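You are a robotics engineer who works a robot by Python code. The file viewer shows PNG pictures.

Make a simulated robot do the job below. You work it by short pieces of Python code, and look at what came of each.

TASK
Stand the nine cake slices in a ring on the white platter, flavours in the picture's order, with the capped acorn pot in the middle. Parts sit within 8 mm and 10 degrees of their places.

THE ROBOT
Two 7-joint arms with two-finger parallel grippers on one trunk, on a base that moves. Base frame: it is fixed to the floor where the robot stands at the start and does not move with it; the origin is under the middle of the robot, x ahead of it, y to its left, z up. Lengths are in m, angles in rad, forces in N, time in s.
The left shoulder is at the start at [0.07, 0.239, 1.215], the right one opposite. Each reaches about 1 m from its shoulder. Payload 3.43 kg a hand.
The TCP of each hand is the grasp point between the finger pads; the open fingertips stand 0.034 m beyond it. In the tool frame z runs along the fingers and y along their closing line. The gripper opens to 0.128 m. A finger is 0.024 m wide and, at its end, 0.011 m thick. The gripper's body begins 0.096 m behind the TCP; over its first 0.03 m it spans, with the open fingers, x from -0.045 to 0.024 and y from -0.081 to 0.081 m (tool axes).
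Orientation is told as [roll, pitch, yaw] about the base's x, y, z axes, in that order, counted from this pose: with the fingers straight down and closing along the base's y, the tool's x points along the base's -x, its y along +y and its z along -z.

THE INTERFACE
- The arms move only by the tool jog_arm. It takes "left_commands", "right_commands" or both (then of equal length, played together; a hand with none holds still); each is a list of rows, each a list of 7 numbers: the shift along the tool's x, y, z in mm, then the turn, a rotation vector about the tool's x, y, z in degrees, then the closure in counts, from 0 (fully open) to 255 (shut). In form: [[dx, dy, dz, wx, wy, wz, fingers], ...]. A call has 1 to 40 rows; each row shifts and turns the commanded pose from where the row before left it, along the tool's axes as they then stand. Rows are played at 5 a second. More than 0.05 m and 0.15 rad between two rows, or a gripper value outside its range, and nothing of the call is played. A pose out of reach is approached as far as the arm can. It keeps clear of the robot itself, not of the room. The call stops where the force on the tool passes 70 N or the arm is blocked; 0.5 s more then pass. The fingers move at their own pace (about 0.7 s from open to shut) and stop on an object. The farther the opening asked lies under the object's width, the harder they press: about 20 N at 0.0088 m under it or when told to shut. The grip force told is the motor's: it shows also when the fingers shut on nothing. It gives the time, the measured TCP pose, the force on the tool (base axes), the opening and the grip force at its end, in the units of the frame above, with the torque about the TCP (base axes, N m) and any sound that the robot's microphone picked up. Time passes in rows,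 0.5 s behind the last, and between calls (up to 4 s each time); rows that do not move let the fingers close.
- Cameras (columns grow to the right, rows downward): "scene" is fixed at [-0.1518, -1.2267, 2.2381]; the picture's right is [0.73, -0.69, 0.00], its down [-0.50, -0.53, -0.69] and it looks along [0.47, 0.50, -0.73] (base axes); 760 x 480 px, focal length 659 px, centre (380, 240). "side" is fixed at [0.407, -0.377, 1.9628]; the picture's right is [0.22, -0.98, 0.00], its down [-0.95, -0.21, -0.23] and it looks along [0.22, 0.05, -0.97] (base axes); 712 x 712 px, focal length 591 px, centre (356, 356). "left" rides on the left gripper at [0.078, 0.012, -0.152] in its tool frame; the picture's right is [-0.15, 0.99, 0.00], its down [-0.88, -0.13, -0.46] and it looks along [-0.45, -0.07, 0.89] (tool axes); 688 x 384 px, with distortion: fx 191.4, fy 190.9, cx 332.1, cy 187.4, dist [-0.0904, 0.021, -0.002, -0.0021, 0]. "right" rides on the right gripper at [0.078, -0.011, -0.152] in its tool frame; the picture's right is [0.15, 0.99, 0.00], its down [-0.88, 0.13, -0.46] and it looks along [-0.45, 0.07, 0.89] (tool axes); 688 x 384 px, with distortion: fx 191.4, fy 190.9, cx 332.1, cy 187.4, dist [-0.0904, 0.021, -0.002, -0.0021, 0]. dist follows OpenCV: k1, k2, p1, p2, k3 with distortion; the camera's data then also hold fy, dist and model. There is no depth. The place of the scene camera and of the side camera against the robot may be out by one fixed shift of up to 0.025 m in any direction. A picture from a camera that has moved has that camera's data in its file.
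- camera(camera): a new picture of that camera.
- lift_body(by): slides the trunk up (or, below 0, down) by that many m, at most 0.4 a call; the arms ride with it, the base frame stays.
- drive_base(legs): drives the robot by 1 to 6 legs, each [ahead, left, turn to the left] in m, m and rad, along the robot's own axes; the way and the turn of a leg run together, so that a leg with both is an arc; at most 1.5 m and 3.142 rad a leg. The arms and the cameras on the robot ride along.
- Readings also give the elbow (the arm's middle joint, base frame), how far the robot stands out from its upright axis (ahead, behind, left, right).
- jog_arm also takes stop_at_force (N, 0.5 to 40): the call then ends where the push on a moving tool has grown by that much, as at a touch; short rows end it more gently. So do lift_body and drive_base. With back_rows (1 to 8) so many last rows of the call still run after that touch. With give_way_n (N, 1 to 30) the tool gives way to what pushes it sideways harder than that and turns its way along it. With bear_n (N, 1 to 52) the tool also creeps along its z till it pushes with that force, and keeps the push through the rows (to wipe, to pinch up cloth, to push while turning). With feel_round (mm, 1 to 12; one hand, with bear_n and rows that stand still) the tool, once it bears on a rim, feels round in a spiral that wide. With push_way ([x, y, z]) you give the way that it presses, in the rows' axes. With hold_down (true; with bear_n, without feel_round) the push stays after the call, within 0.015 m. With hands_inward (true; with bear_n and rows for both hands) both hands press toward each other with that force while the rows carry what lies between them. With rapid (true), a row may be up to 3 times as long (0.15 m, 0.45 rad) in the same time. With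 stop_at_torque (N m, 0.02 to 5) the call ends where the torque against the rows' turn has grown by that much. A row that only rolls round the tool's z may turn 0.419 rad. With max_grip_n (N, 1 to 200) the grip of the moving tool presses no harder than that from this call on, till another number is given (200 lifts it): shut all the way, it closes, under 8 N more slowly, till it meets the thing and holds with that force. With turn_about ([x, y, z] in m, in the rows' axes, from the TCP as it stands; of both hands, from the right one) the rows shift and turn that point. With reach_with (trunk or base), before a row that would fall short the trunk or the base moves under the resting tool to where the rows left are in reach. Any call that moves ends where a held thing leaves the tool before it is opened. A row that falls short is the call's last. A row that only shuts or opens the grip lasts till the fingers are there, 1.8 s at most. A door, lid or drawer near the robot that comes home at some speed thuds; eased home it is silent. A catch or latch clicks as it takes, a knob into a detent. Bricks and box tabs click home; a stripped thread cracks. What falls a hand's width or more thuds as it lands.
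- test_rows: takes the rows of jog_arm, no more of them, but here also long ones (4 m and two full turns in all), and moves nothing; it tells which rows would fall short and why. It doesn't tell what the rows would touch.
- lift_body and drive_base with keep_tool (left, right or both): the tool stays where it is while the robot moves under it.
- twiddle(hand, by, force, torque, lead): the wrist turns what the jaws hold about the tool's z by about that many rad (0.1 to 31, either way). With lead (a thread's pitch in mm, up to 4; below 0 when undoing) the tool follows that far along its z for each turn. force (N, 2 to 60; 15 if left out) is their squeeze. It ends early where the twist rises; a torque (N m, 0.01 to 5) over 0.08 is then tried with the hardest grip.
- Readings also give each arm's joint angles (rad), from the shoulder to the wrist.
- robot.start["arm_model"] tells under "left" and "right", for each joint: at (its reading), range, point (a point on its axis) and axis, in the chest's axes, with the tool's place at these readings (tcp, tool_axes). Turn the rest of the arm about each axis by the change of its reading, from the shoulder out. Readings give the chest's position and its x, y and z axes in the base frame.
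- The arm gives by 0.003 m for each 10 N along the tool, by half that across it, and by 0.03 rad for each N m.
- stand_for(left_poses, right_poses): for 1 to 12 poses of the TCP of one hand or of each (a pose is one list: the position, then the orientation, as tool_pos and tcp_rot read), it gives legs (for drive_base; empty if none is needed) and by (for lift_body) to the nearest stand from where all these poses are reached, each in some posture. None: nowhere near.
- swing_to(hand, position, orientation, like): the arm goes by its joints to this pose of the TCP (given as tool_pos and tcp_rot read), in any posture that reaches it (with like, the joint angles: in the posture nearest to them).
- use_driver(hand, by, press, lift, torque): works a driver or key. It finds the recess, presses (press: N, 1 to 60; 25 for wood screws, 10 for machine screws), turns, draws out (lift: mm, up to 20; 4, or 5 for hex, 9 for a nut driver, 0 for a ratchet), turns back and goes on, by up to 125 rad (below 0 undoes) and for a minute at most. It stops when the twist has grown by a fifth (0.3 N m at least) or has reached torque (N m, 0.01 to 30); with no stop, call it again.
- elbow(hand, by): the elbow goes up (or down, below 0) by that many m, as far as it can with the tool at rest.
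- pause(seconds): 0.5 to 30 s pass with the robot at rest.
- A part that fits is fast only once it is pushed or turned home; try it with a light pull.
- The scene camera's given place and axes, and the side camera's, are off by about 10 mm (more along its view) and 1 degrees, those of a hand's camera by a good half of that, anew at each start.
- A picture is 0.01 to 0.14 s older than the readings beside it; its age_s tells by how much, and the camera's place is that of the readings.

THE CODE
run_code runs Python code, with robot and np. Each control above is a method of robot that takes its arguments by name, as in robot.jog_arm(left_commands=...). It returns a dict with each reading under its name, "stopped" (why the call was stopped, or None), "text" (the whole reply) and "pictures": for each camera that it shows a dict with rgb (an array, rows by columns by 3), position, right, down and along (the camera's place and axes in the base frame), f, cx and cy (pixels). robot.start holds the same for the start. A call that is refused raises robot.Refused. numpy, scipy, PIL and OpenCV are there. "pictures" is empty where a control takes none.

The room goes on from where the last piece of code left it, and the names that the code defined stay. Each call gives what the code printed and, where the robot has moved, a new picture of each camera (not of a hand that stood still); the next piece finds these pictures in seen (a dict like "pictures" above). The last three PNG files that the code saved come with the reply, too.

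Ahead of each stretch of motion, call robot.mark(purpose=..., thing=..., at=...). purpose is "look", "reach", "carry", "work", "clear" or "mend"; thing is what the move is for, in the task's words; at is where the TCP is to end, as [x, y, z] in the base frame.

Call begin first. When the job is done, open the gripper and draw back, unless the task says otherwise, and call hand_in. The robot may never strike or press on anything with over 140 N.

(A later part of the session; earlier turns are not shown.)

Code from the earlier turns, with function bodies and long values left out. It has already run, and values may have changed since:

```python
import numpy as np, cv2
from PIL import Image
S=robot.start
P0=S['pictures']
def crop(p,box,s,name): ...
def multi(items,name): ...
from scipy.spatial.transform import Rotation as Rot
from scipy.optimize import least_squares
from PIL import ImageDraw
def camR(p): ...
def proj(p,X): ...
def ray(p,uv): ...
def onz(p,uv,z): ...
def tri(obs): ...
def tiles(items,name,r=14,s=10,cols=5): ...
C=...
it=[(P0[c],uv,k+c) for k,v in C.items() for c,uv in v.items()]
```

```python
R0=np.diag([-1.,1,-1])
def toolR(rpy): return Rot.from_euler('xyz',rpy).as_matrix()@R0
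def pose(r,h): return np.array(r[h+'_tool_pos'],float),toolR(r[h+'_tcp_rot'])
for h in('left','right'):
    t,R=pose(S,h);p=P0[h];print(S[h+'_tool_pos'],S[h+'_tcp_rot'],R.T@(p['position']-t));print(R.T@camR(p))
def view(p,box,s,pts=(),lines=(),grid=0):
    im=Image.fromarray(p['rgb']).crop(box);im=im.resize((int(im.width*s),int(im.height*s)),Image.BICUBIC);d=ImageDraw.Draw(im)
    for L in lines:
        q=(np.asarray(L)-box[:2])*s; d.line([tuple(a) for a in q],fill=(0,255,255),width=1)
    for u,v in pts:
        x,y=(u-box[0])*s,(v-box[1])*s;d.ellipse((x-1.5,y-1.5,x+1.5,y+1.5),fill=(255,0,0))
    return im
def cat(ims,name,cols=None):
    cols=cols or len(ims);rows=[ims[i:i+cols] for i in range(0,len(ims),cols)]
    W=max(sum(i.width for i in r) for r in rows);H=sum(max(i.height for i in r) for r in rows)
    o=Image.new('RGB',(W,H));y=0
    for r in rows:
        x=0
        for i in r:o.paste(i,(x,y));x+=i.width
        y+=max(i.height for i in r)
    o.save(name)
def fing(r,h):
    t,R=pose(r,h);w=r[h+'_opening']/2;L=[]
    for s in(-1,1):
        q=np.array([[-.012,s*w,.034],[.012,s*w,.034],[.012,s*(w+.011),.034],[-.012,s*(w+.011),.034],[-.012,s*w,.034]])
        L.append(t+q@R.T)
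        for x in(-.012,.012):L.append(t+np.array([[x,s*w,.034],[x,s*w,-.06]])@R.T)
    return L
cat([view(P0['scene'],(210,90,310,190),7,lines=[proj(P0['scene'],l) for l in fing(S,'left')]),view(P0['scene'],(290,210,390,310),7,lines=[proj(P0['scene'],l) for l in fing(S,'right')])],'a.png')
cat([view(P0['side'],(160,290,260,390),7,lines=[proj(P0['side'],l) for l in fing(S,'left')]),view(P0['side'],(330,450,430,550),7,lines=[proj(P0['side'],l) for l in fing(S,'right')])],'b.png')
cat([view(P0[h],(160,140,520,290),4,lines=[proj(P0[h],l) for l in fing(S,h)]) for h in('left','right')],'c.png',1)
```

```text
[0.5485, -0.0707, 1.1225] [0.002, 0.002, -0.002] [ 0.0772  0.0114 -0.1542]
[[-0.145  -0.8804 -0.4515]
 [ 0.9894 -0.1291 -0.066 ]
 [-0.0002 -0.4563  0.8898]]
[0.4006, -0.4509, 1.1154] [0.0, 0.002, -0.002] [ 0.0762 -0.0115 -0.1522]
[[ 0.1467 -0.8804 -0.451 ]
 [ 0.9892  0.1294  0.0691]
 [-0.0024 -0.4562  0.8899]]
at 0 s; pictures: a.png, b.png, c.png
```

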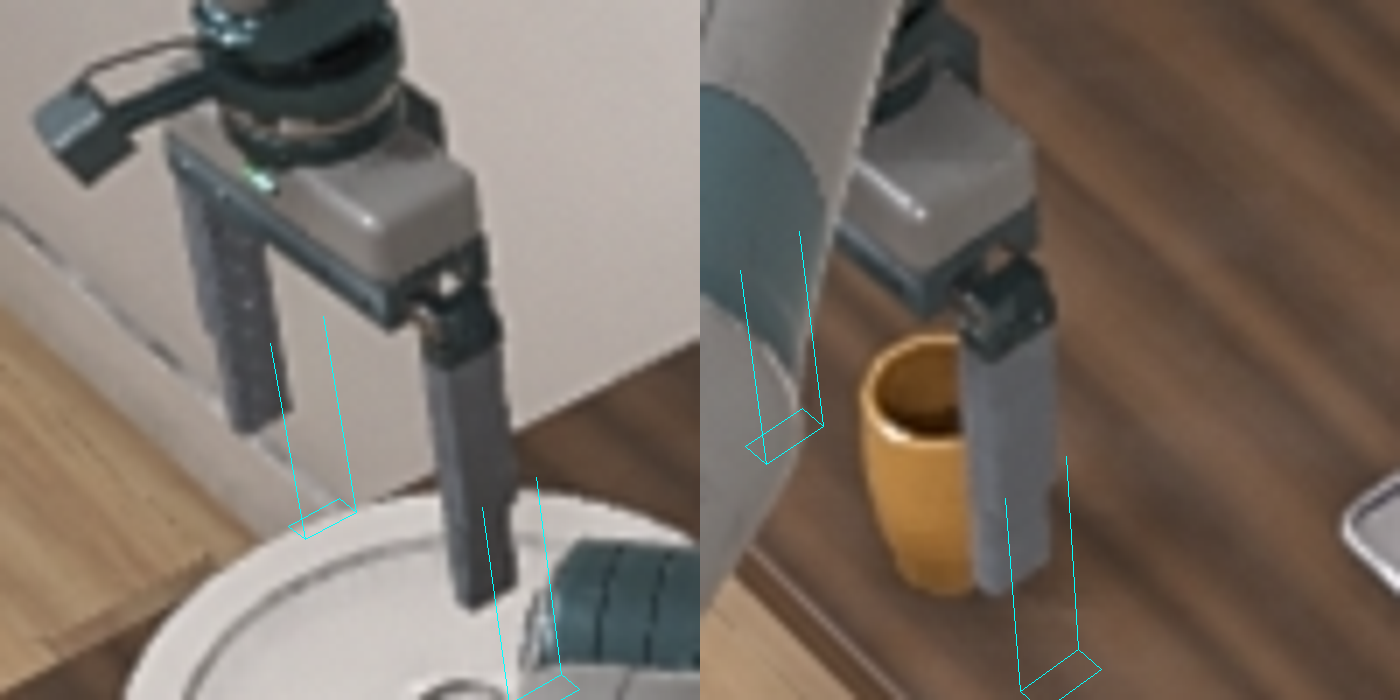

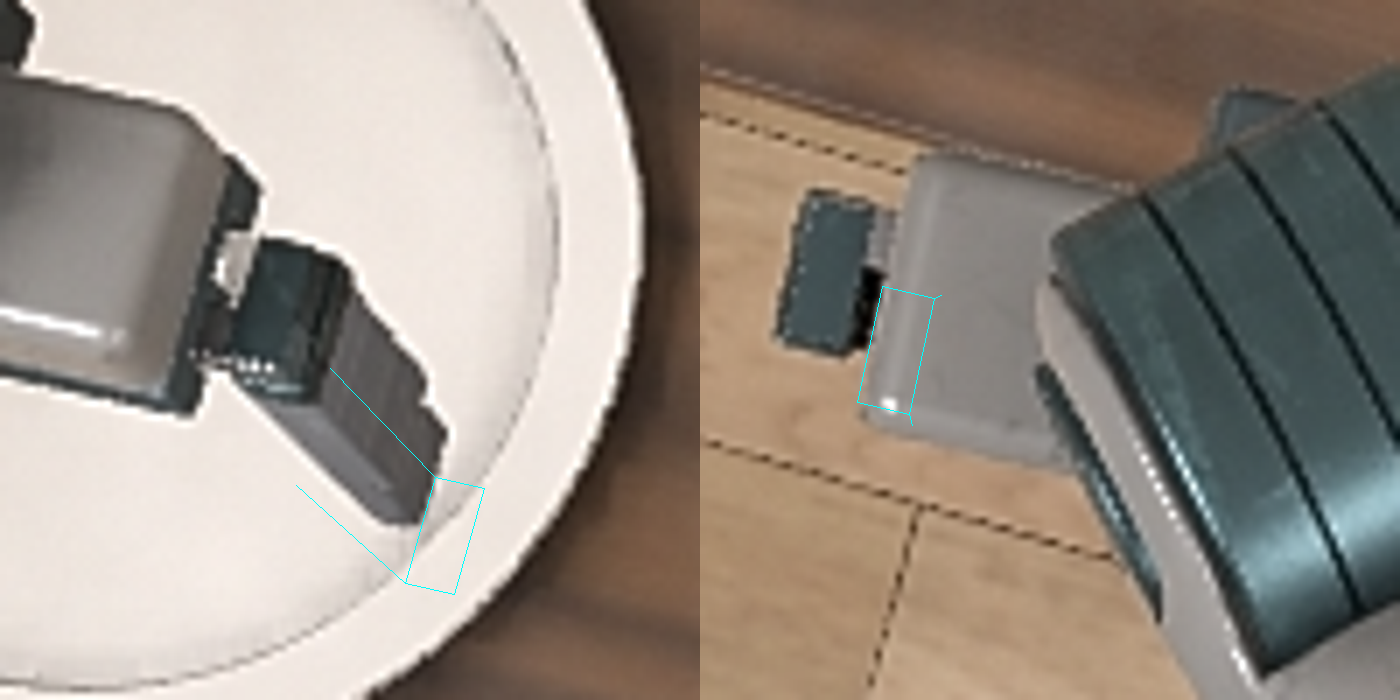

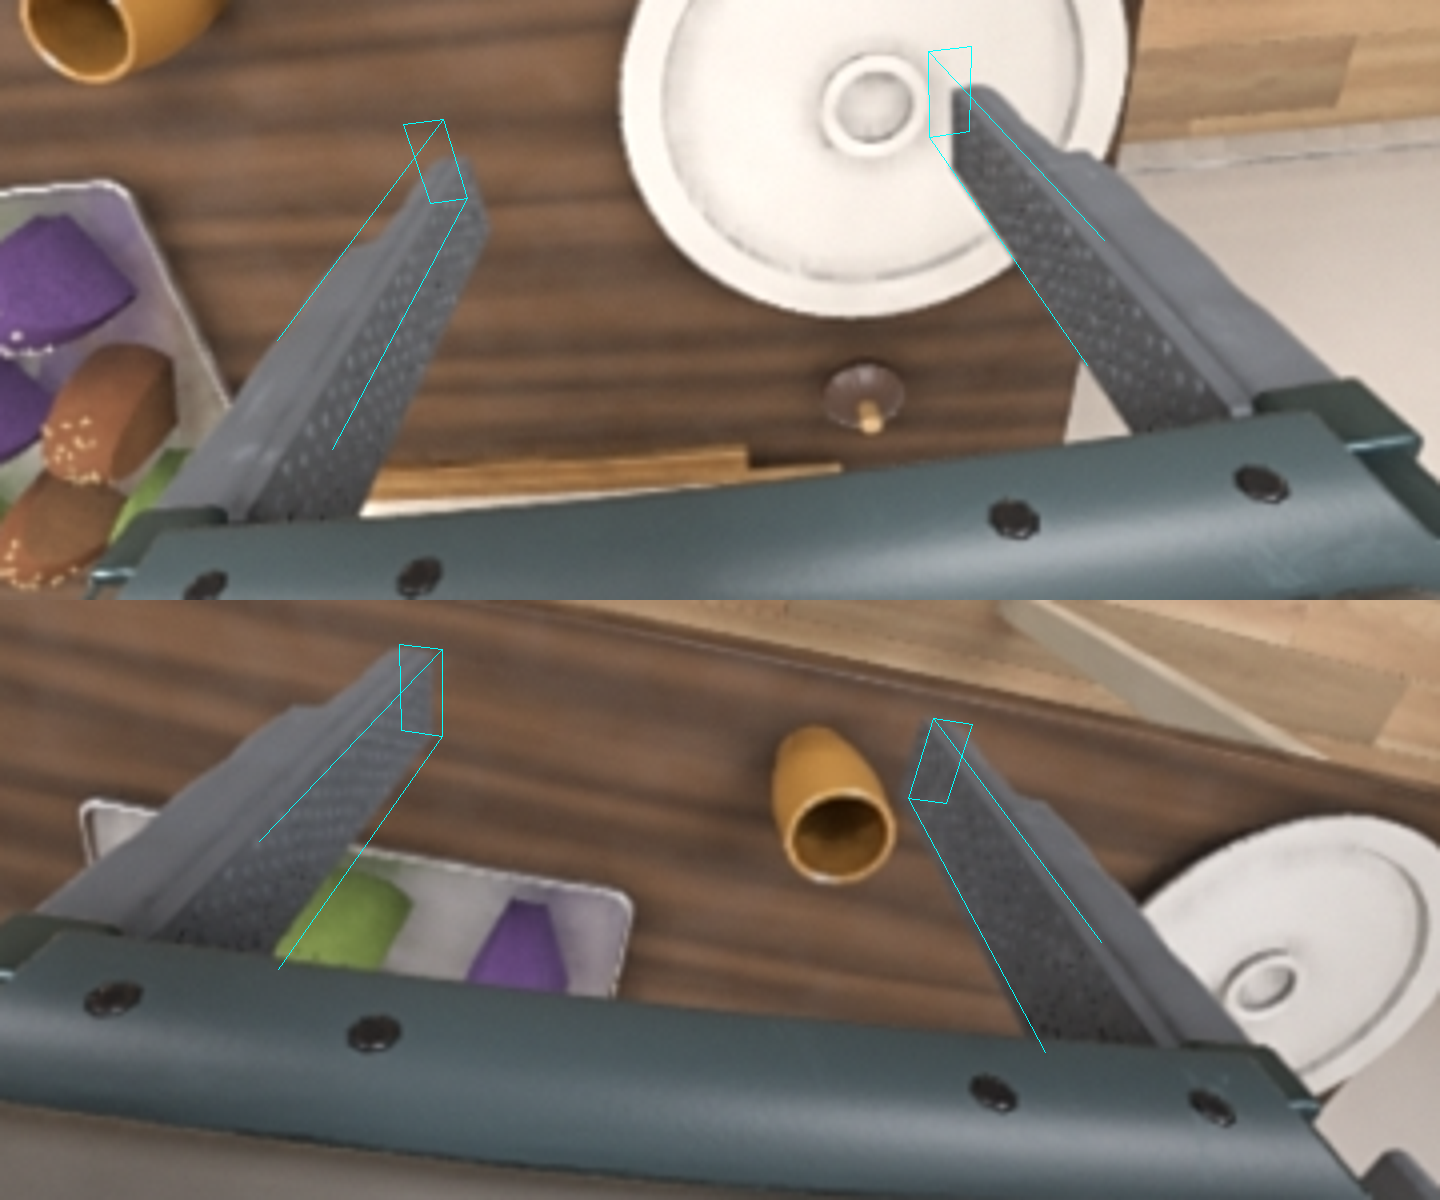

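```python
# frames: list of (cam name, picture, readings)
MNT={}
for h in('left','right'):
    sg=1 if h=='left' else -1
    t,R=pose(S,h);MNT[h]=(R.T@(P0[h]['position']-t),R.T@camR(P0[h]))
def corr(p,d):
    R=camR(p);q=dict(p);q['position']=p['position']+R@d[:3];R2=R@Rot.from_rotvec(d[3:]).as_matrix()
    q['right'],q['down'],q['along']=R2.T;return q
C={
'capTop':{'side':(212.0,219.3),'scene':(333.2,155.2),'left':(377.8,246.0)},
'potTop':{'side':(351.0,428.7),'left':(179.7,146.7),'right':(370.2,199.2)},
'ringC':{'left':(378.5,166.4),'scene':(276.2,193.0),'right':(476.0,236.0)},
'T_NL':{'left':(453.3,84),'right':(548,195.8),'side':(70.5,385.6),'scene':(202.3,193.5)},
'T_NR':{'right':(123.3,112.8),'side':(640.8,548.7),'scene':(461.7,452.3)},
'T_FR':{'side':(690.3,243.8),'scene':(625.2,306.8)},
'T_FL':{'side':(180.3,113.2),'scene':(357.7,113.8)},
'cardTL':{'side':(225.9,51.9),'scene':(381.8,66.7)},
'cardTR':{'side':(481.3,116),'scene':(487.8,135.3)},
'cardBR':{'side':(439.5,248.9),'scene':(450.6,228.6)},
'B_u1':{'side':(455.6,390),'scene':(406.5,299.3),'right':(288,215)},
'B_u1l':{'side':(444.1,386.6),'scene':(400,294.5),'right':(297.3,215.8),'left':(176.5,193.3)},
'B_u1o':{'side':(440,351.6),'left':(194.2,213)},
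'B_u2':{'side':(526.2,353.2),'scene':(466.7,304.8)},
'B_u3':{'side':(576,370.8),'scene':(492,330)},
'B_p1':{'side':(481,287.6),'scene':(463,259.5)},
'B_p2':{'side':(594,317.6),'scene':(526.3,309.8)},
'B_c1':{'side':(539.8,296.3),'scene':(497.5,281.6)},
}
FR={c:(c,P0[c],S) for c in P0}
K=[('left','left',(.012,-.064,.034),(277,178.8)),('left','left',(-.012,-.064,.034),(282.5,197)),('left','left',(.012,.064,.034),(398,162)),('left','left',(-.012,.064,.034),(398.3,182)),
('right','right',(.012,-.064,.034),(268,152)),('right','right',(-.012,-.064,.034),(268.5,172.5)),('right','right',(.012,.064,.034),(391.3,169.5)),('right','right',(-.012,.064,.034),(385.5,188.5)),
('scene','left',(.012,-.075,.034),(277.1,177.1)),('scene','left',(-.012,-.075,.034),(283.9,173.6)),('scene','left',(.012,.064,.034),(245,152.4)),('scene','left',(-.012,.064,.034),(251.9,148.9)),
('scene','right',(.012,-.075,.034),(331.9,295.4)),('scene','right',(-.012,-.075,.034),(340,290.3)),
('side','left',(.012,-.075,.034),(220,365.4)),('side','left',(-.012,-.075,.034),(224.3,351.4))]
SCR={'left':[(211.3,286.3),(264.8,284),(413.5,270),(475.3,261)],'right':[(188.3,239.8),(253.5,248.3),(408.3,263.5),(463,267)]}
CN=['side','scene','left','right']
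def BA():
    names=list(C);X0=[tri([(FR[f][1],uv) for f,uv in C[k].items()])[0] for k in names]
    x0=np.r_[np.zeros(24),np.ravel(X0),0.86,0.865,[.024,.055,-.1,.024,.03,-.1]]
    def res(x):
        D={c:x[6*i:6*i+6] for i,c in enumerate(CN)};X=x[24:24+3*len(names)].reshape(-1,3);zT,zB=x[-8:-6];s=x[-6:]
        Q={f:corr(v[1],D[v[0]]) for f,v in FR.items()};r=[]
        for k,Xi in zip(names,X):
            for f,uv in C[k].items(): r+=list((proj(Q[f],Xi)[0]-uv)/.5)
            if k[:2]=='T_':r.append((Xi[2]-zT)/.0005)
            if k[:2]=='B_':r.append((Xi[2]-zB)/.0005)
        r.append((zB-zT-.003)/.003)
        for f,h,q,uv in K:
            t,R=pose(FR[f][2],h);r+=list((proj(Q[f],t+R@q)[0]-uv)/1.0)
        for h in SCR:
            t,R=pose(S,h);q=np.array([[s[0],-s[1],s[2]],[s[3],-s[4],s[5]],[s[3],s[4],s[5]],[s[0],s[1],s[2]]]);r+=list(np.ravel(proj(Q[h],t+q@R.T)-SCR[h])/3)
        for c in CN:
            r+=list(D[c][:3]/(.018 if c[0]=='s' else .005))+list(D[c][3:]/(.015 if c[0]=='s' else .009))
        return np.array(r)
    o=least_squares(res,x0,loss='soft_l1',x_scale=.01);x=o.x
    return {c:x[6*i:6*i+6] for i,c in enumerate(CN)},dict(zip(names,x[24:-8].reshape(-1,3))),x[-8:],o
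D,XP,ex,o=BA()
print(D);print(ex,o.cost)
for k in XP:print(k,XP[k])
print(np.round(o.fun,1))
```

```text
{'side': array([ 0.0005,  0.0165,  0.0049,  0.0051,  0.0067, -0.0054]), 'scene': array([-0.0055,  0.0144, -0.0007, -0.0142,  0.0153,  0.003 ]), 'left': array([-0.0051, -0.0083, -0.0005,  0.0031, -0.0043, -0.0015]), 'right': array([0.0016, 0.001 , 0.    , 0.0009, 0.0043, 0.001 ])}
[ 0.8472  0.8523  0.0194  0.0554 -0.1005  0.0192  0.0305 -0.1004] 11.550896808766922
capTop [0.8489 0.003  0.8917]
potTop [ 0.5053 -0.3547  0.9411]
ringC [0.631  0.0183 0.8618]
T_NL [0.4776 0.1851 0.8471]
T_NR [ 0.4209 -0.9064  0.8472]
T_FR [ 1.033  -0.9399  0.8471]
T_FL [1.0906 0.1528 0.8472]
cardTL [ 1.0231 -0.0316  1.1498]
cardTR [ 1.0031 -0.4496  1.1465]
cardBR [ 0.901  -0.4444  0.8627]
B_u1 [ 0.6313 -0.5295  0.8524]
B_u1l [ 0.6318 -0.5063  0.8522]
B_u1o [ 0.6975 -0.4863  0.8523]
B_u2 [ 0.7318 -0.6493  0.8522]
B_u3 [ 0.7184 -0.7471  0.8523]
B_p1 [ 0.844  -0.5408  0.8523]
B_p2 [ 0.8322 -0.7676  0.8522]
B_c1 [ 0.8518 -0.657   0.8523]
[-0.3  0.2  0.3  0.5  0.1  0.5  0.2 -0.   0.1 -0.1  0.2  0.1  0.  -0.2 -0.3  0.1 -0.4  0.5 -0.2 -0.2  0.3 -0.3  0.1 -0.2  0.3 -0.6 -0.1 -0.  -0.
 -0.4  0.3  0.6 -0.1  0.  -0.2  0.6  0.6 -0.7 -0.   0.  -0.  -0.   0.   0.  -0.1  0.1  0.3 -0.2  0.  -0.  -0.   0.  -0.2  0.3  0.5 -0.2  0.6 -0.8
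 -0.5  0.5  0.5 -0.5  0.2 -0.4  0.1  0.1 -0.1 -0.5  0.2 -0.  -0.1 -0.1  0.1  0.   0.2 -0.1  0.1  0.6 -0.3 -1.3 -0.  -0.1 -0.1 -0.2 -0.   0.3  0.1
  0.1 -0.2 -0.3  0.2  0.   0.4 -0.1 -0.5 -0.1 -0.1 -0.  -0.1 -0.   0.2  0.   0.7 -0.4 -0.6 -0.1  0.5 -0.2 -0.1 -0.6  0.7  0.2 -0.3 -0.3  0.9 -0.3
 -0.6 -0.5  0.3 -0.1  0.8  0.5  0.  -0.2  0.   0.1 -0.4 -0.2  0.4 -0.1 -0.4 -0.3  0.9 -0.2 -0.2  0.2  0.1  0.3 -0.   0.4 -0.1  0.2 -0.1  0.2 -0.1
  0.3  0.1  0.3  0.1  0.1  0.   0.   0.9  0.3  0.3  0.4 -0.4 -0.3  0.8 -0.  -0.9  1.   0.2 -1.  -1.7 -0.1  0.3 -0.5 -0.2  0.3  0.2  0.   0.1  0.5
  0.1]
at 0 s; pictures: none, as the robot has not moved
```

```python
from scipy.spatial import ConvexHull
from scipy.ndimage import map_coordinates,gaussian_filter
Q0={c:corr(P0[c],D[c]) for c in CN}
zB=ex[1]
sp=lambda u,v:onz(Q0['side'],(400+u/5,220+v/5),zB)[0][:2]
# left-in-picture cut edge: inner corner, outer corner
E={'P1':((346,322),(330,165)),'C1':((638,380),(574,232)),'P2':((911,474),(873,316)),'C2':((355,375),(238,518)),'U2':((571,654),(540,486)),'U3':((880,754),(775,606)),'U1':((220,833),(200,658)),'P3':((580,700),(453,850)),'C3':((782,1030),(760,853))}
SL={}
for k,(a,b) in E.items():
    a,b=sp(*a),sp(*b);e=(b-a)/np.linalg.norm(b-a);ang=np.arctan2(e[1],e[0])+np.radians(19.5)*(1 if k in('C2','P3') else -1)
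    SL[k]=np.r_[a-e*.035,ang];print(k,SL[k],np.degrees(ang),np.linalg.norm(b-a))
# shape: r0,Re,Rm,He,Hm,alpha,n_in,m_in,n_out,m_out,peak frac,lobe power
SH=np.array([.035,.102,.115,.058,.075,np.radians(19.5),.8,.8,.8,.8,.5,2.])
def prof(sh,u,nt=14):
    r0,Re,Rm,He,Hm,al,ni,mi,no,mo,pk,lp=sh
    g=1-abs(u)**lp;R=Re+(Rm-Re)*g;H=He+(Hm-He)*g;rc=r0+(R-r0)*pk
    t=np.linspace(0,np.pi/2,nt);c=np.clip(np.cos(t),0,1);s=np.sin(t)
    return np.r_[rc-(rc-r0)*c**ni,(rc+(R-rc)*c**no)[::-1]],np.r_[H*s**mi,(H*s**mo)[::-1]]
def mesh(sh,nu=13,nt=14):
    o=[]
    for u in np.linspace(-1,1,nu):
        r,z=prof(sh,u,nt);o.append(np.c_[r*np.cos(u*sh[5]),r*np.sin(u*sh[5]),z])
    return np.vstack(o)
def Rz(a):return Rot.from_euler('z',a).as_matrix()
def place(M,s,z):return M@Rz(s[2]).T+[s[0],s[1],z]
def hull2(p,X):
    q=proj(p,X);h=ConvexHull(q);return q[h.vertices],h.equations
def outline(p,X):
    v,_=hull2(p,X);return np.vstack([v,v[:1]])
def samples(v,step=1.5):
    v=np.vstack([v,v[:1]]);d=np.diff(v,axis=0);L=np.linalg.norm(d,axis=1);cs=np.r_[0,np.cumsum(L)]
    s=np.arange(0,cs[-1],step);i=np.clip(np.searchsorted(cs,s,'right')-1,0,len(L)-1)
    t=d[i]/L[i,None];return v[i]+t*(s-cs[i])[:,None],np.c_[t[:,1],-t[:,0]]
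def edges(p,pts,nrm,w=3,thr=8):
    im=p['rgb'].astype(float);o=np.arange(-w-.5,w+.51,.25)
    q=pts[:,None,:]+nrm[:,None,:]*o[None,:,None]-.5
    v=np.stack([map_coordinates(im[...,c],[q[...,1],q[...,0]],order=1,mode='nearest') for c in range(3)],-1)
    g=np.linalg.norm(v[:,4:]-v[:,:-4],axis=2);oo=o[2:-2];i=g.argmax(1);gm=g.max(1)
    W=np.clip(g-.6*gm[:,None],0,None)*(abs(oo[None]-oo[i][:,None])<1.1);off=(W*oo).sum(1)/(W.sum(1)+1e-9)
    ok=(gm>thr)&(i>0)&(i<len(oo)-1)&(pts[:,0]>2)&(pts[:,1]>2)&(pts[:,0]<im.shape[1]-2)&(pts[:,1]<im.shape[0]-2)
    return (pts+nrm*off[:,None]),ok
def sdist(eq,pts):return (pts@eq[:,:2].T+eq[:,2]).max(1)
def getedges(p,objs,w,occ=(),keys=None,thr=12):
    H={k:hull2(p,X) for k,X in objs.items()};dist={k:np.linalg.norm(X.mean(0)[:2]-p['position'][:2]) for k,X in objs.items()};out={}
    for k in (keys or objs):
        pts,n=samples(H[k][0]);e,ok=edges(p,pts,n,w,thr)
        for j in objs:
            if j!=k and dist[j]<dist[k]: ok&=sdist(H[j][1],pts)>w
        for eq in occ: ok&=sdist(eq,pts)>w+1
        out[k]=e[ok]
    return out
occL=[ConvexHull(np.array([(275,176),(285,197),(250,272),(170,315),(185,275)])).equations]
for w in(4,3,2,1.5):
    M=mesh(SH);objs={k:place(M,s,zB) for k,s in SL.items()}
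    ED={c:getedges(Q0[c],objs,w,occL if c=='left' else ()) for c in('side','scene','left')}
    ks=list(SL)
    def res(x):
        M=mesh(x[:12]);r=[]
        for i,k in enumerate(ks):
            X=place(M,x[12+3*i:15+3*i],zB)
            for c in ED:
                if len(ED[c][k]):r.append(sdist(hull2(Q0[c],X)[1],ED[c][k]))
        return np.concatenate(r)
    o=least_squares(res,np.r_[SH,np.ravel([SL[k] for k in ks])],loss='soft_l1',f_scale=.4,x_scale=np.r_[[.01]*5,[.2]*7,[.01,.01,.2]*9],max_nfev=15)
    SH=o.x[:12];SL={k:o.x[12+3*i:15+3*i] for i,k in enumerate(ks)};print(SH,np.median(abs(o.fun)))
M=mesh(SH)
for k in SL:print(k,SL[k],np.degrees(SL[k][2]))
view(Q0['side'],(400,220,650,450),5,np.vstack(list(ED['side'].values())),[outline(Q0['side'],place(M,s,zB)) for s in SL.values()]).save('a.png')
view(Q0['scene'],(370,210,580,380),6,np.vstack(list(ED['scene'].values())),[outline(Q0['scene'],place(M,s,zB)) for s in SL.values()]).save('b.png')
view(Q0['left'],(50,175,230,300),6,np.vstack(list(ED['left'].values())),[outline(Q0['left'],place(M,s,zB)) for s in SL.values()]).save('c.png')
print(np.round(np.array(prof(SH,0)).T*1000,1).tolist());print(np.round(np.array(prof(SH,1)).T*1000,1).tolist())
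```

```text
P1 [ 0.8114 -0.5263 -0.0664] -3.8069777184130316 0.06680064004065991
C1 [ 0.8172 -0.6519  0.2129] 12.196997019828064 0.06578763292023969
P2 [ 0.7998 -0.7563  0.022 ] 1.2630929975200245 0.06618280688941057
C2 [ 0.8554 -0.5399  3.0172] 172.8703943242188 0.076139121029172
U2 [ 0.6979 -0.637  -0.0017] -0.09888012549976641 0.06809596759926367
U3 [ 0.6932 -0.7715  0.4293] 24.59844360682605 0.06851527025568971
U1 [ 0.5985 -0.5168 -0.0403] -2.3065935244182505 0.06861549295482293
P3 [ 0.7444 -0.6486  2.9781] 170.63014682933576 0.07824368185242121
C3 [ 0.5714 -0.7349 -0.0728] -4.173027274924935 0.06721586544129547
[0.0355 0.1032 0.1139 0.064  0.0727 0.3498 0.2107 1.4882 0.8149 1.2185 0.5978 2.7671] 0.22956975103591049
[0.0355 0.103  0.1137 0.0686 0.0757 0.3499 0.2567 1.5445 1.3117 0.963  0.6325 2.7069] 0.21059172977277285
[0.0352 0.1025 0.1135 0.0713 0.0774 0.3514 0.3566 1.1998 1.2116 0.9834 0.5923 2.6196] 0.1866159305291859
[0.035  0.1022 0.1132 0.0732 0.0796 0.3526 0.5551 0.9355 0.9998 1.0138 0.5077 2.6181] 0.16974730978166974
P1 [ 0.8127 -0.5261 -0.0853] -4.884533466582369
C1 [ 0.8176 -0.6519  0.1981] 11.347513119149722
P2 [ 0.7997 -0.7562  0.0061] 0.35170220103513034
C2 [ 0.8513 -0.5303  3.0867] 176.85319536103236
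U2 [ 0.6991 -0.637  -0.0124] -0.713329276862739
U3 [ 0.6929 -0.7709  0.4128] 23.65296376804419
U1 [ 0.5989 -0.516  -0.0564] -3.233525473843554
P3 [ 0.738  -0.6413  3.0142] 172.70241462098426
C3 [ 0.5712 -0.7344 -0.0931] -5.335427241299291
[[35.0, 0.0], [35.2, 11.0], [35.7, 20.9], [36.5, 30.2], [37.6, 38.9], [39.1, 46.9], [40.9, 54.2], [43.1, 60.7], [45.7, 66.3], [48.8, 71.0], [52.4, 74.8], [56.8, 77.4], [62.5, 79.1], [74.7, 79.6], [74.7, 79.6], [79.4, 79.0], [83.9, 77.3], [88.4, 74.4], [92.6, 70.4], [96.6, 65.3], [100.2, 59.3], [103.5, 52.5], [106.4, 44.9], [108.8, 36.6], [110.7, 27.8], [112.1, 18.7], [112.9, 9.3], [113.2, 0.0]]
[[35.0, 0.0], [35.2, 10.1], [35.6, 19.2], [36.3, 27.8], [37.3, 35.8], [38.5, 43.2], [40.1, 49.9], [42.0, 55.9], [44.2, 61.0], [46.9, 65.4], [50.0, 68.8], [53.7, 71.2], [58.6, 72.7], [69.2, 73.2], [69.2, 73.2], [73.1, 72.7], [77.1, 71.1], [80.9, 68.4], [84.5, 64.7], [88.0, 60.1], [91.1, 54.6], [93.9, 48.3], [96.4, 41.3], [98.5, 33.7], [100.1, 25.6], [101.3, 17.2], [102.0, 8.6], [102.2, 0.0]]
at 0 s; pictures: a.png, b.png, c.png
```

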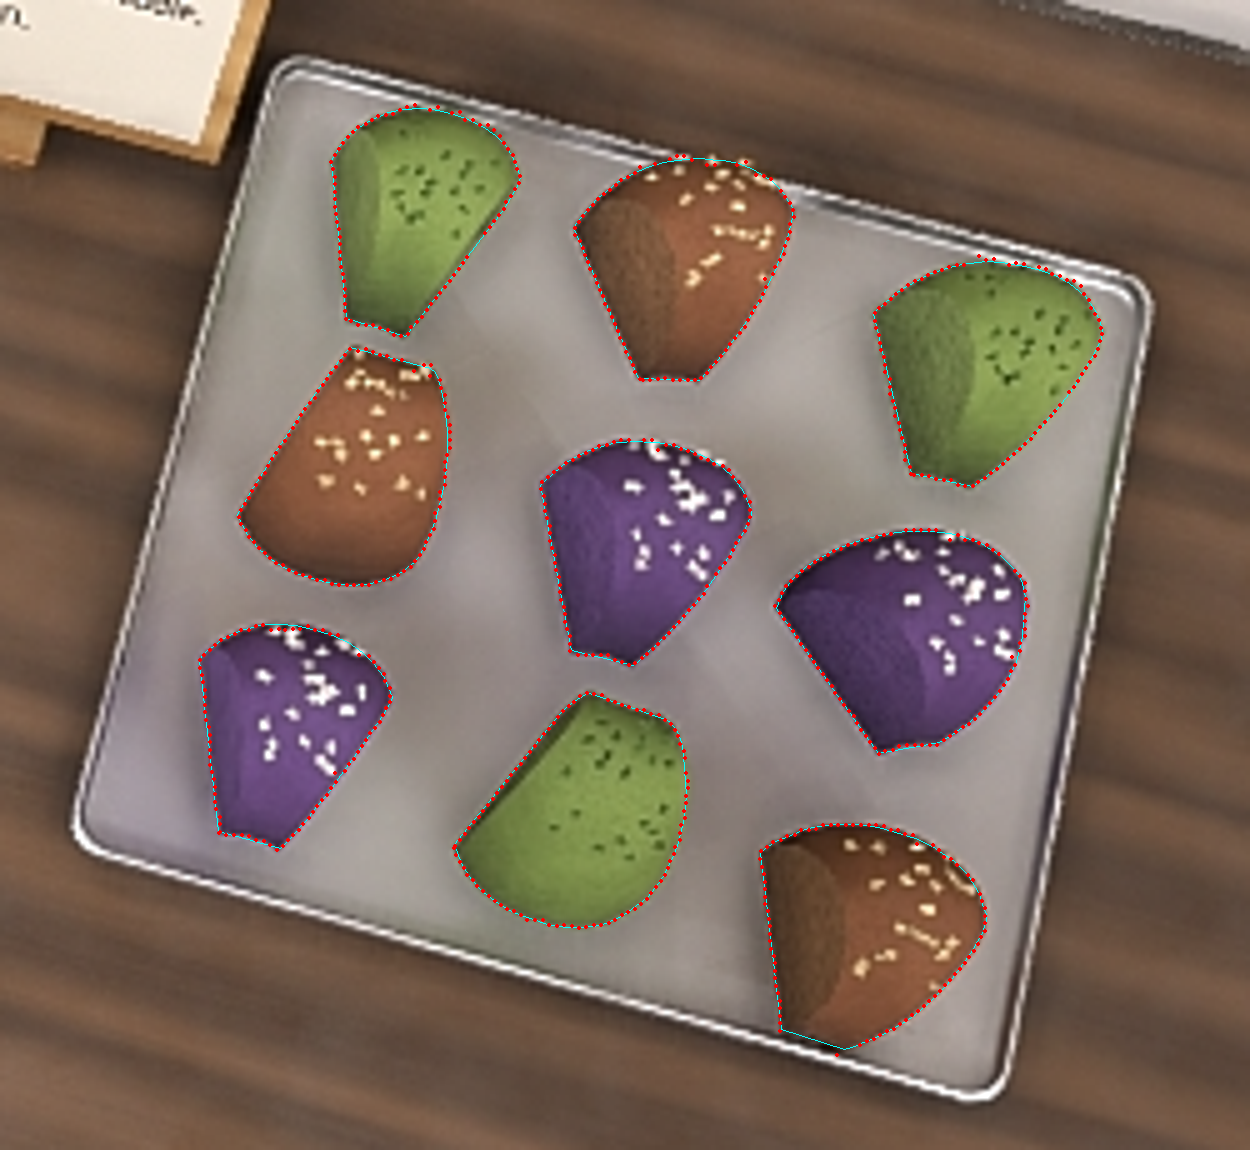

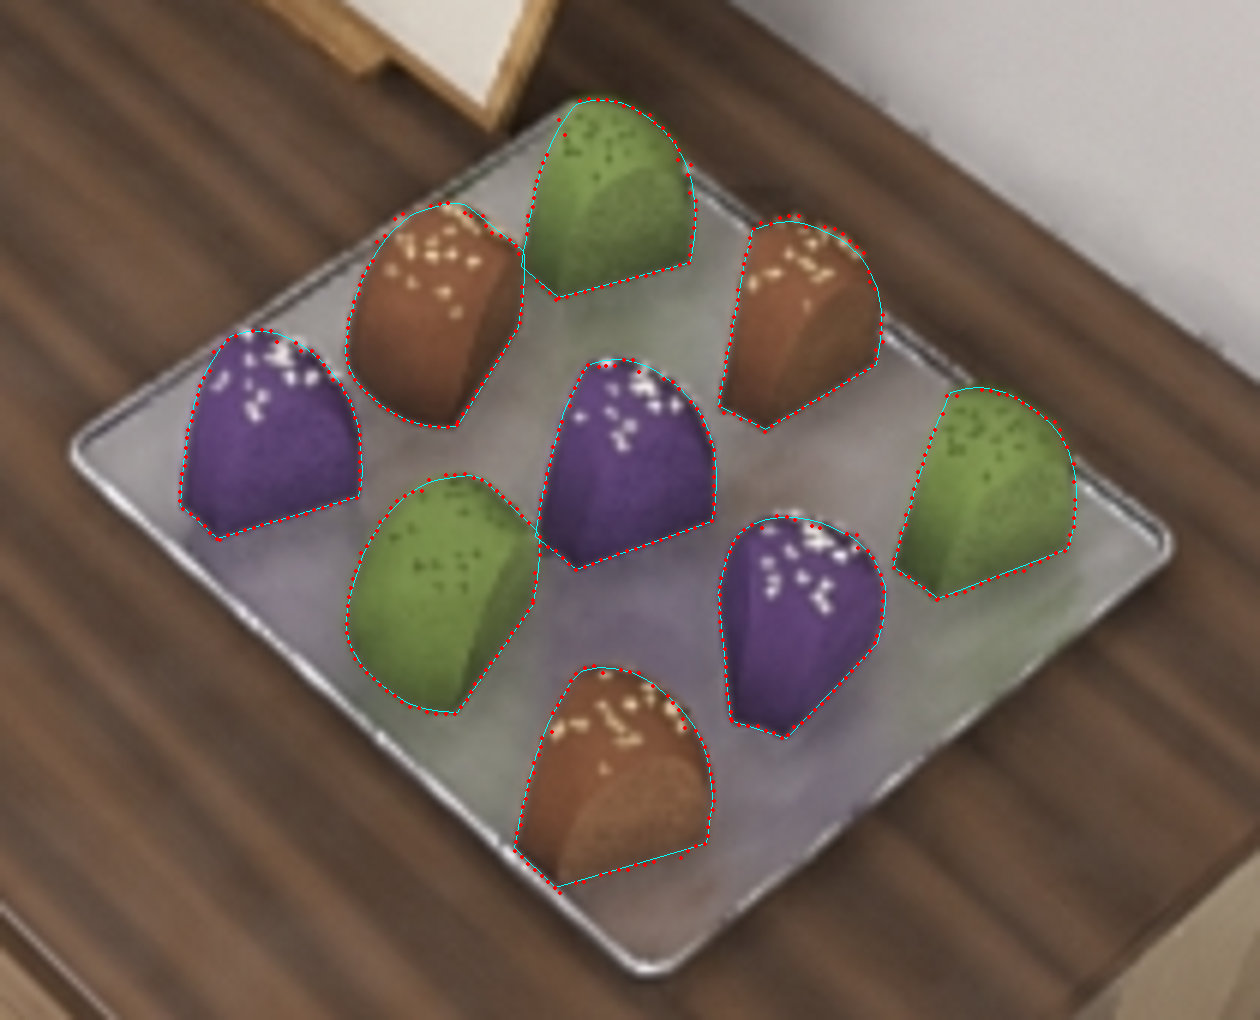

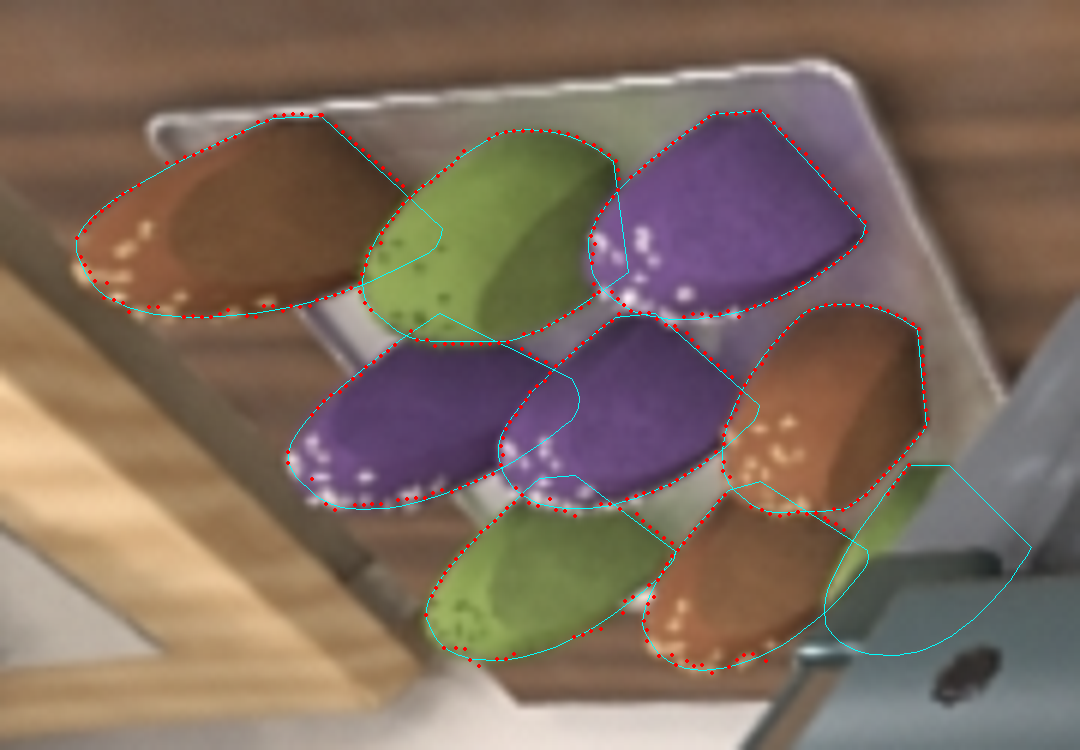

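```python
def ortho(p,c,z,half=.16,res=.0004):
    n=int(2*half/res);g=(np.arange(n)+.5)*res-half
    Y,X=np.meshgrid(c[1]-g,c[0]-g);q=proj(p,np.c_[X.ravel(),Y.ravel(),np.full(X.size,z)])-.5
    return Image.fromarray(cv2.remap(p['rgb'],q[:,0].reshape(n,n).astype('f'),q[:,1].reshape(n,n).astype('f'),cv2.INTER_CUBIC))
def circ(c,r,z,n=120):
    t=np.linspace(0,2*np.pi,n);return np.c_[c[0]+r*np.cos(t),c[1]+r*np.sin(t),np.full(n,z)]
TL,TR,BR=XP['cardTL'],XP['cardTR'],XP['cardBR'];print(np.linalg.norm(TR-TL),np.linalg.norm(BR-TR))
a,b=np.meshgrid(np.linspace(0,.65,1090),np.linspace(0.12,1,1060))
q=proj(Q0['side'],TL+a.ravel()[:,None]*(TR-TL)+b.ravel()[:,None]*(BR-TR))-.5
card=cv2.remap(P0['side']['rgb'],q[:,0].reshape(a.shape).astype('f'),q[:,1].reshape(a.shape).astype('f'),cv2.INTER_CUBIC);Image.fromarray(card).save('a.png')
PC=XP['ringC'][:2]
cat([ortho(Q0[c],PC,.862,res=.0005) for c in CN],'b.png',2)
cat([ortho(Q0[c],XP['potTop'],.941,.05,.00025) for c in('side','left','right')]+[ortho(Q0[c],XP['capTop'],.858,.05,.00025) for c in('side','left','scene')],'c.png',3)
```

```text
0.4185572411683509 0.30159344789881676
at 0 s; pictures: a.png, b.png, c.png
```

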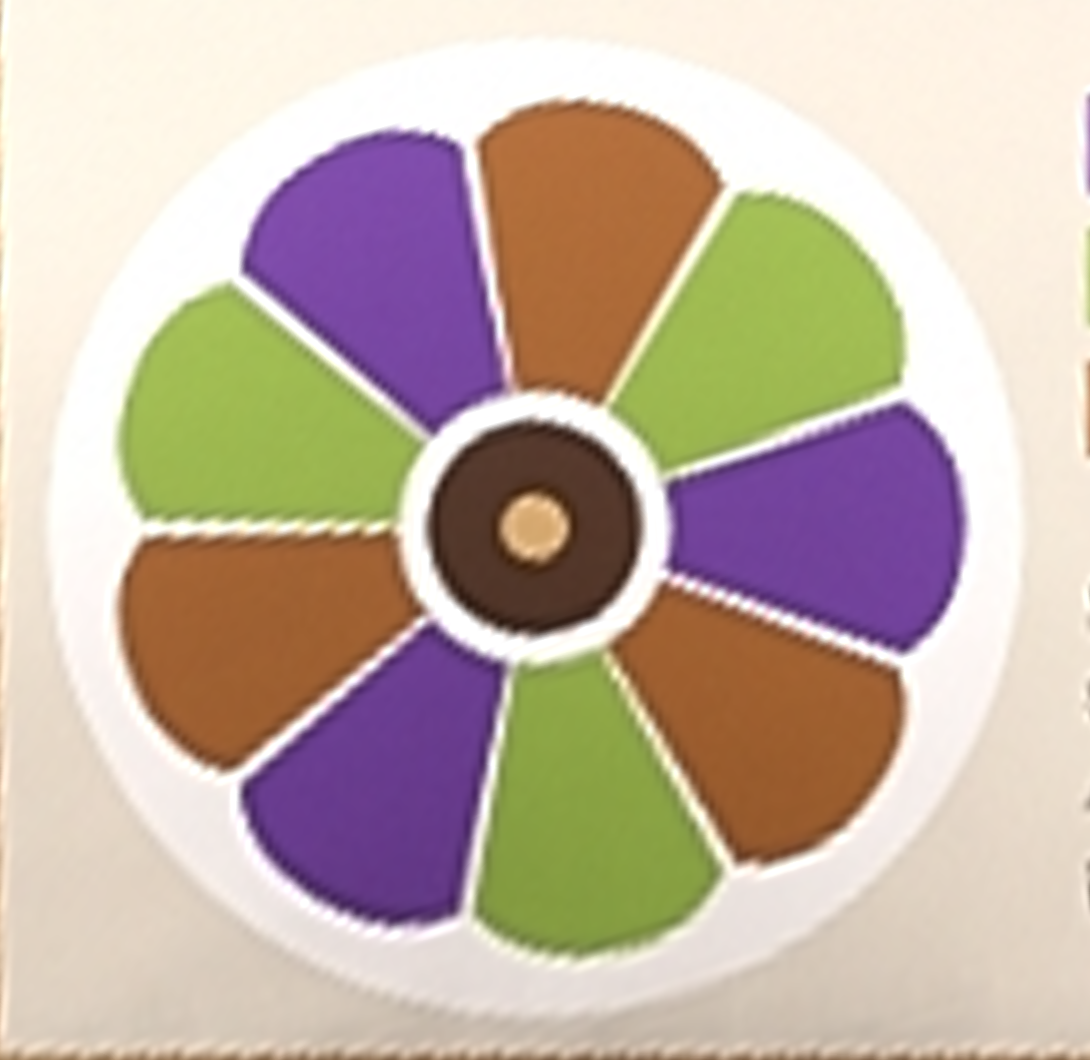

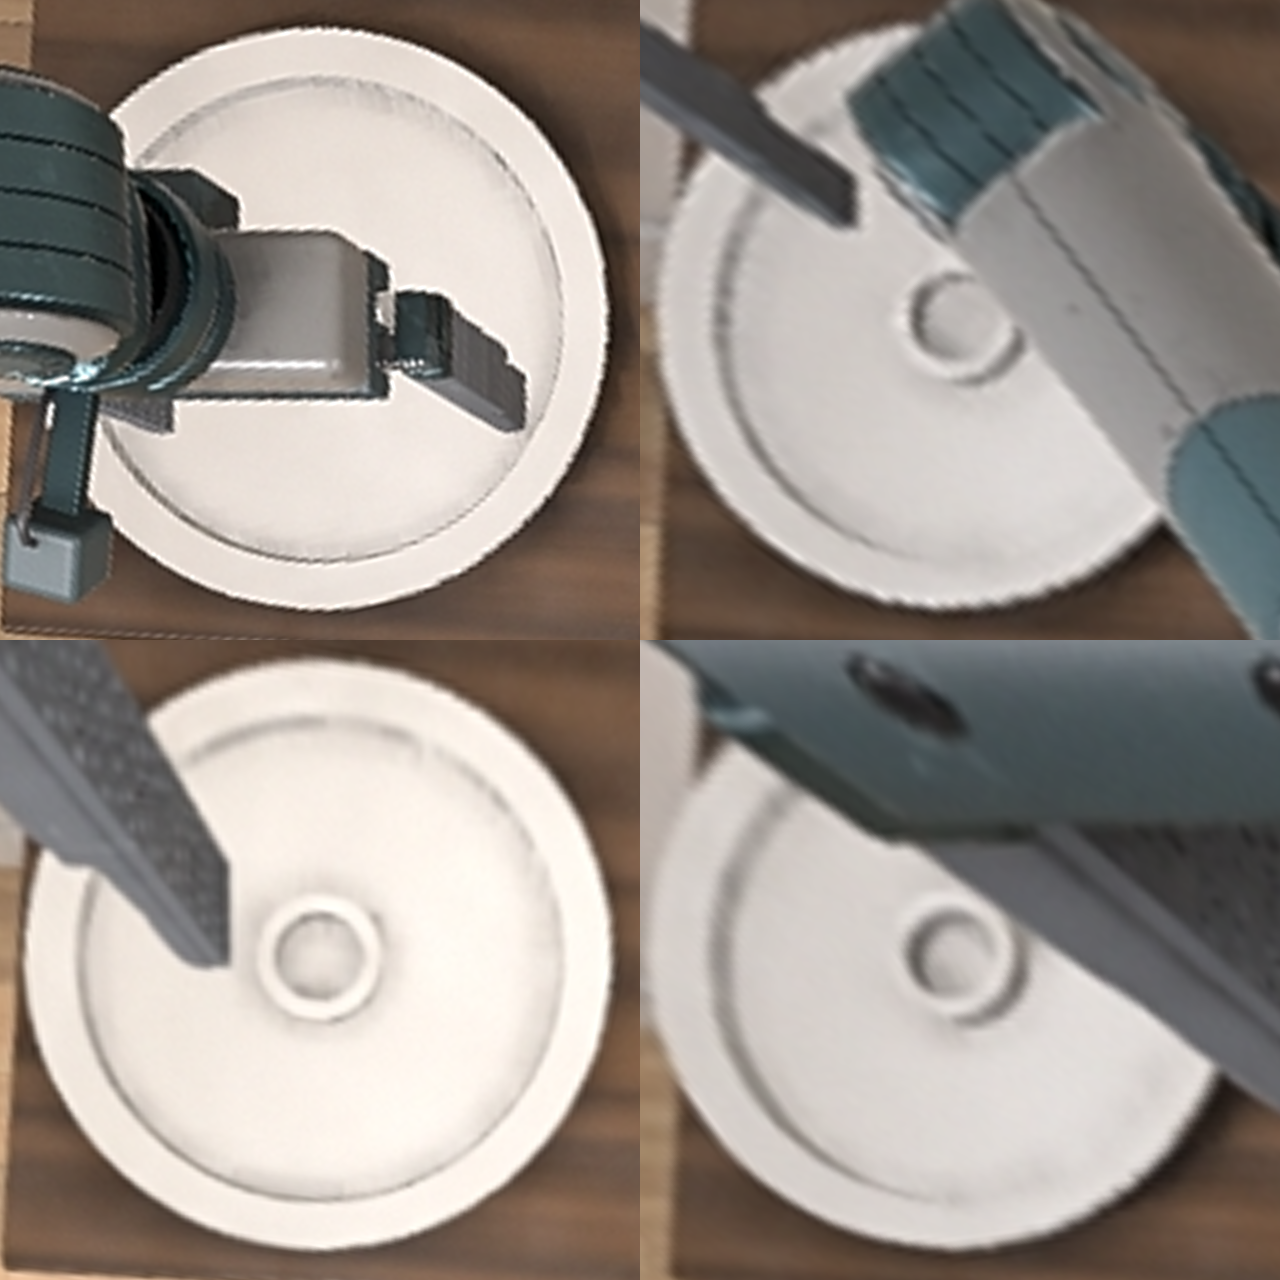

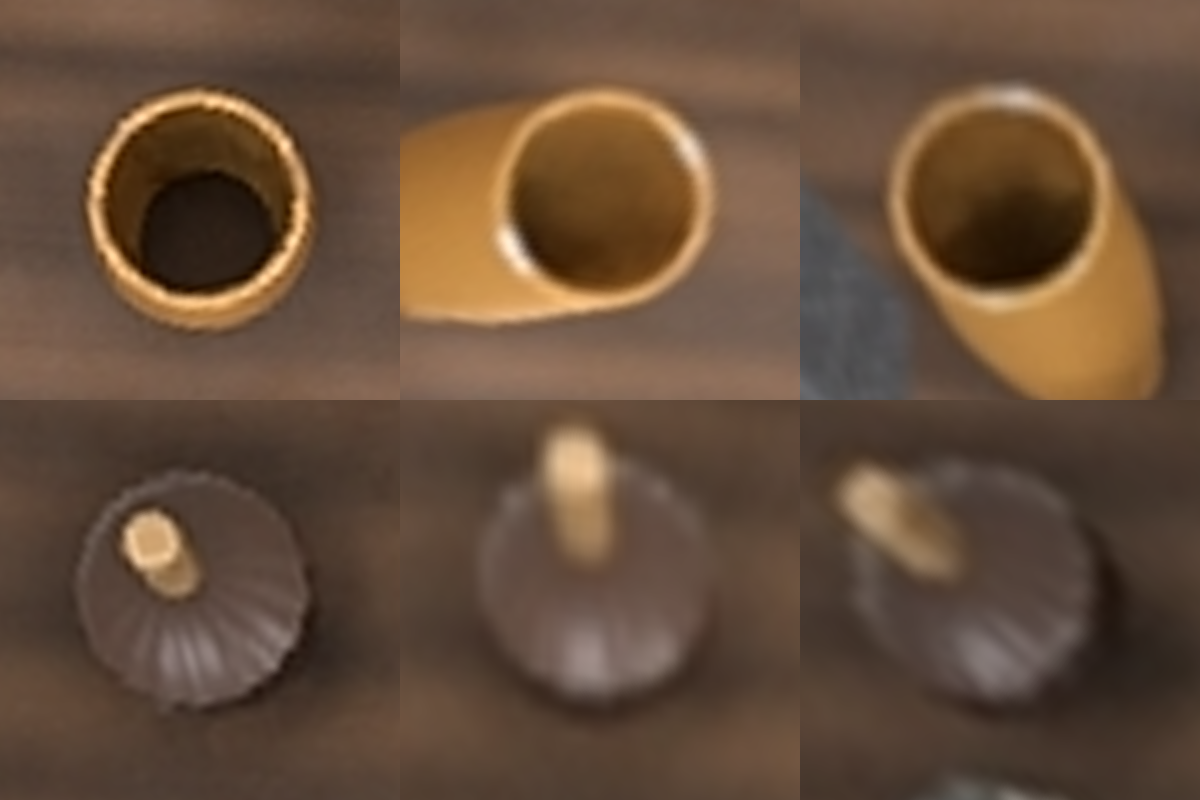

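```python
tr={'NL':{'side':(400+82/5,220+843/5),'scene':(370+76/6,210+455/6),'left':(50+838/6,175+70/6),'right':(160+625/4,140+297/4)},
'NR':{'side':(400+993/5,220+1092/5),'scene':(370+652/6,210+970/6),'left':(50+155/6,175+125/6),'right':(160+85/4,140+204/4)},
'FR':{'side':(400+1143/5,220+284/5),'scene':(370+1168/6,210+543/6)}}
for k,v in tr.items():print(k,*tri([(Q0[c],uv) for c,uv in v.items()]))
print('FL',onz(Q0['side'],(400+283/5,220+64/5),.862))
for z in(.15,.25):print(onz(Q0['side'],[(178,500),(256,516),(296,588),(275,683),(100,545),(76,620)],z))
print('base corner',tri([(Q0['side'],(256,518)),(Q0['scene'],(238,410))]),tri([(Q0['side'],(256,518)),(Q0['scene'],(208,366))]))
print('leg foot',onz(Q0['right'],[(413,140),(263,110)],0))
cat([ortho(Q0[c],(.77,-.64),.862,.21,.0006) for c in('side','scene')],'a.png')
view(P0['scene'],(0,40,330,480),3).save('b.png')
print(robot.stand_for(right_poses=[[.873,-.756,.9,0,0,-1.57],[.873,-.756,1.02,0,0,-1.57],[.889,-.637,.9,0,0,-1.37],[.66,.09,.9,0,0,-.4],[.57,.06,.9,0,0,1.0],[.63,-.06,.9,0,0,-3.1],[.849,.003,.91,0,0,0],[.505,-.355,.95,0,0,-.8]]))
```

```text
NL [ 0.6168 -0.4559  0.8556] [array([ 0.1, -0.4]), array([0. , 0.1]), array([-0.2, -0.3]), array([0.2, 0. ])]
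NR [ 0.5981 -0.8038  0.8564] [array([-0.2,  0.4]), array([0. , 0.5]), array([-0.6,  0.5]), array([0.6, 0.1])]
FR [ 0.9282 -0.8211  0.8566] [array([-0.5,  0.6]), array([ 0.5, -0.3])]
FL [[ 0.9434 -0.4715  0.862 ]]
[[ 0.2742  0.1185  0.15  ]
 [ 0.2808 -0.1183  0.15  ]
 [ 0.1133 -0.2817  0.15  ]
 [-0.1393 -0.2853  0.15  ]
 [ 0.1023  0.3024  0.15  ]
 [-0.1056  0.3038  0.15  ]]
[[ 0.2808  0.0909  0.25  ]
 [ 0.287  -0.1328  0.25  ]
 [ 0.1288 -0.2872  0.25  ]
 [-0.1098 -0.2906  0.25  ]
 [ 0.1184  0.2646  0.25  ]
 [-0.078   0.2658  0.25  ]]
base corner (array([ 0.2725, -0.1201,  0.1737]), [array([-1.4,  1.3]), array([ 1.6, -0.1])]) (array([ 0.2576, -0.1482,  0.5146]), [array([-14.7,  15.6]), array([16.3, -2.2])])
leg foot [[ 0.5293  0.1317  0.    ]
 [ 0.4851 -0.865   0.    ]]
{'stopped': None, 'text': 'legs: [[0.225, -0.3, 0.0], [0.0, 0.0, 1.047]]\nby: -0.4', 'legs': [[0.225, -0.3, 0.0], [0.0, 0.0, 1.047]], 'by': -0.4, 'pictures': {}}
at 0 s; pictures: scene, side, a.png, b.png
```

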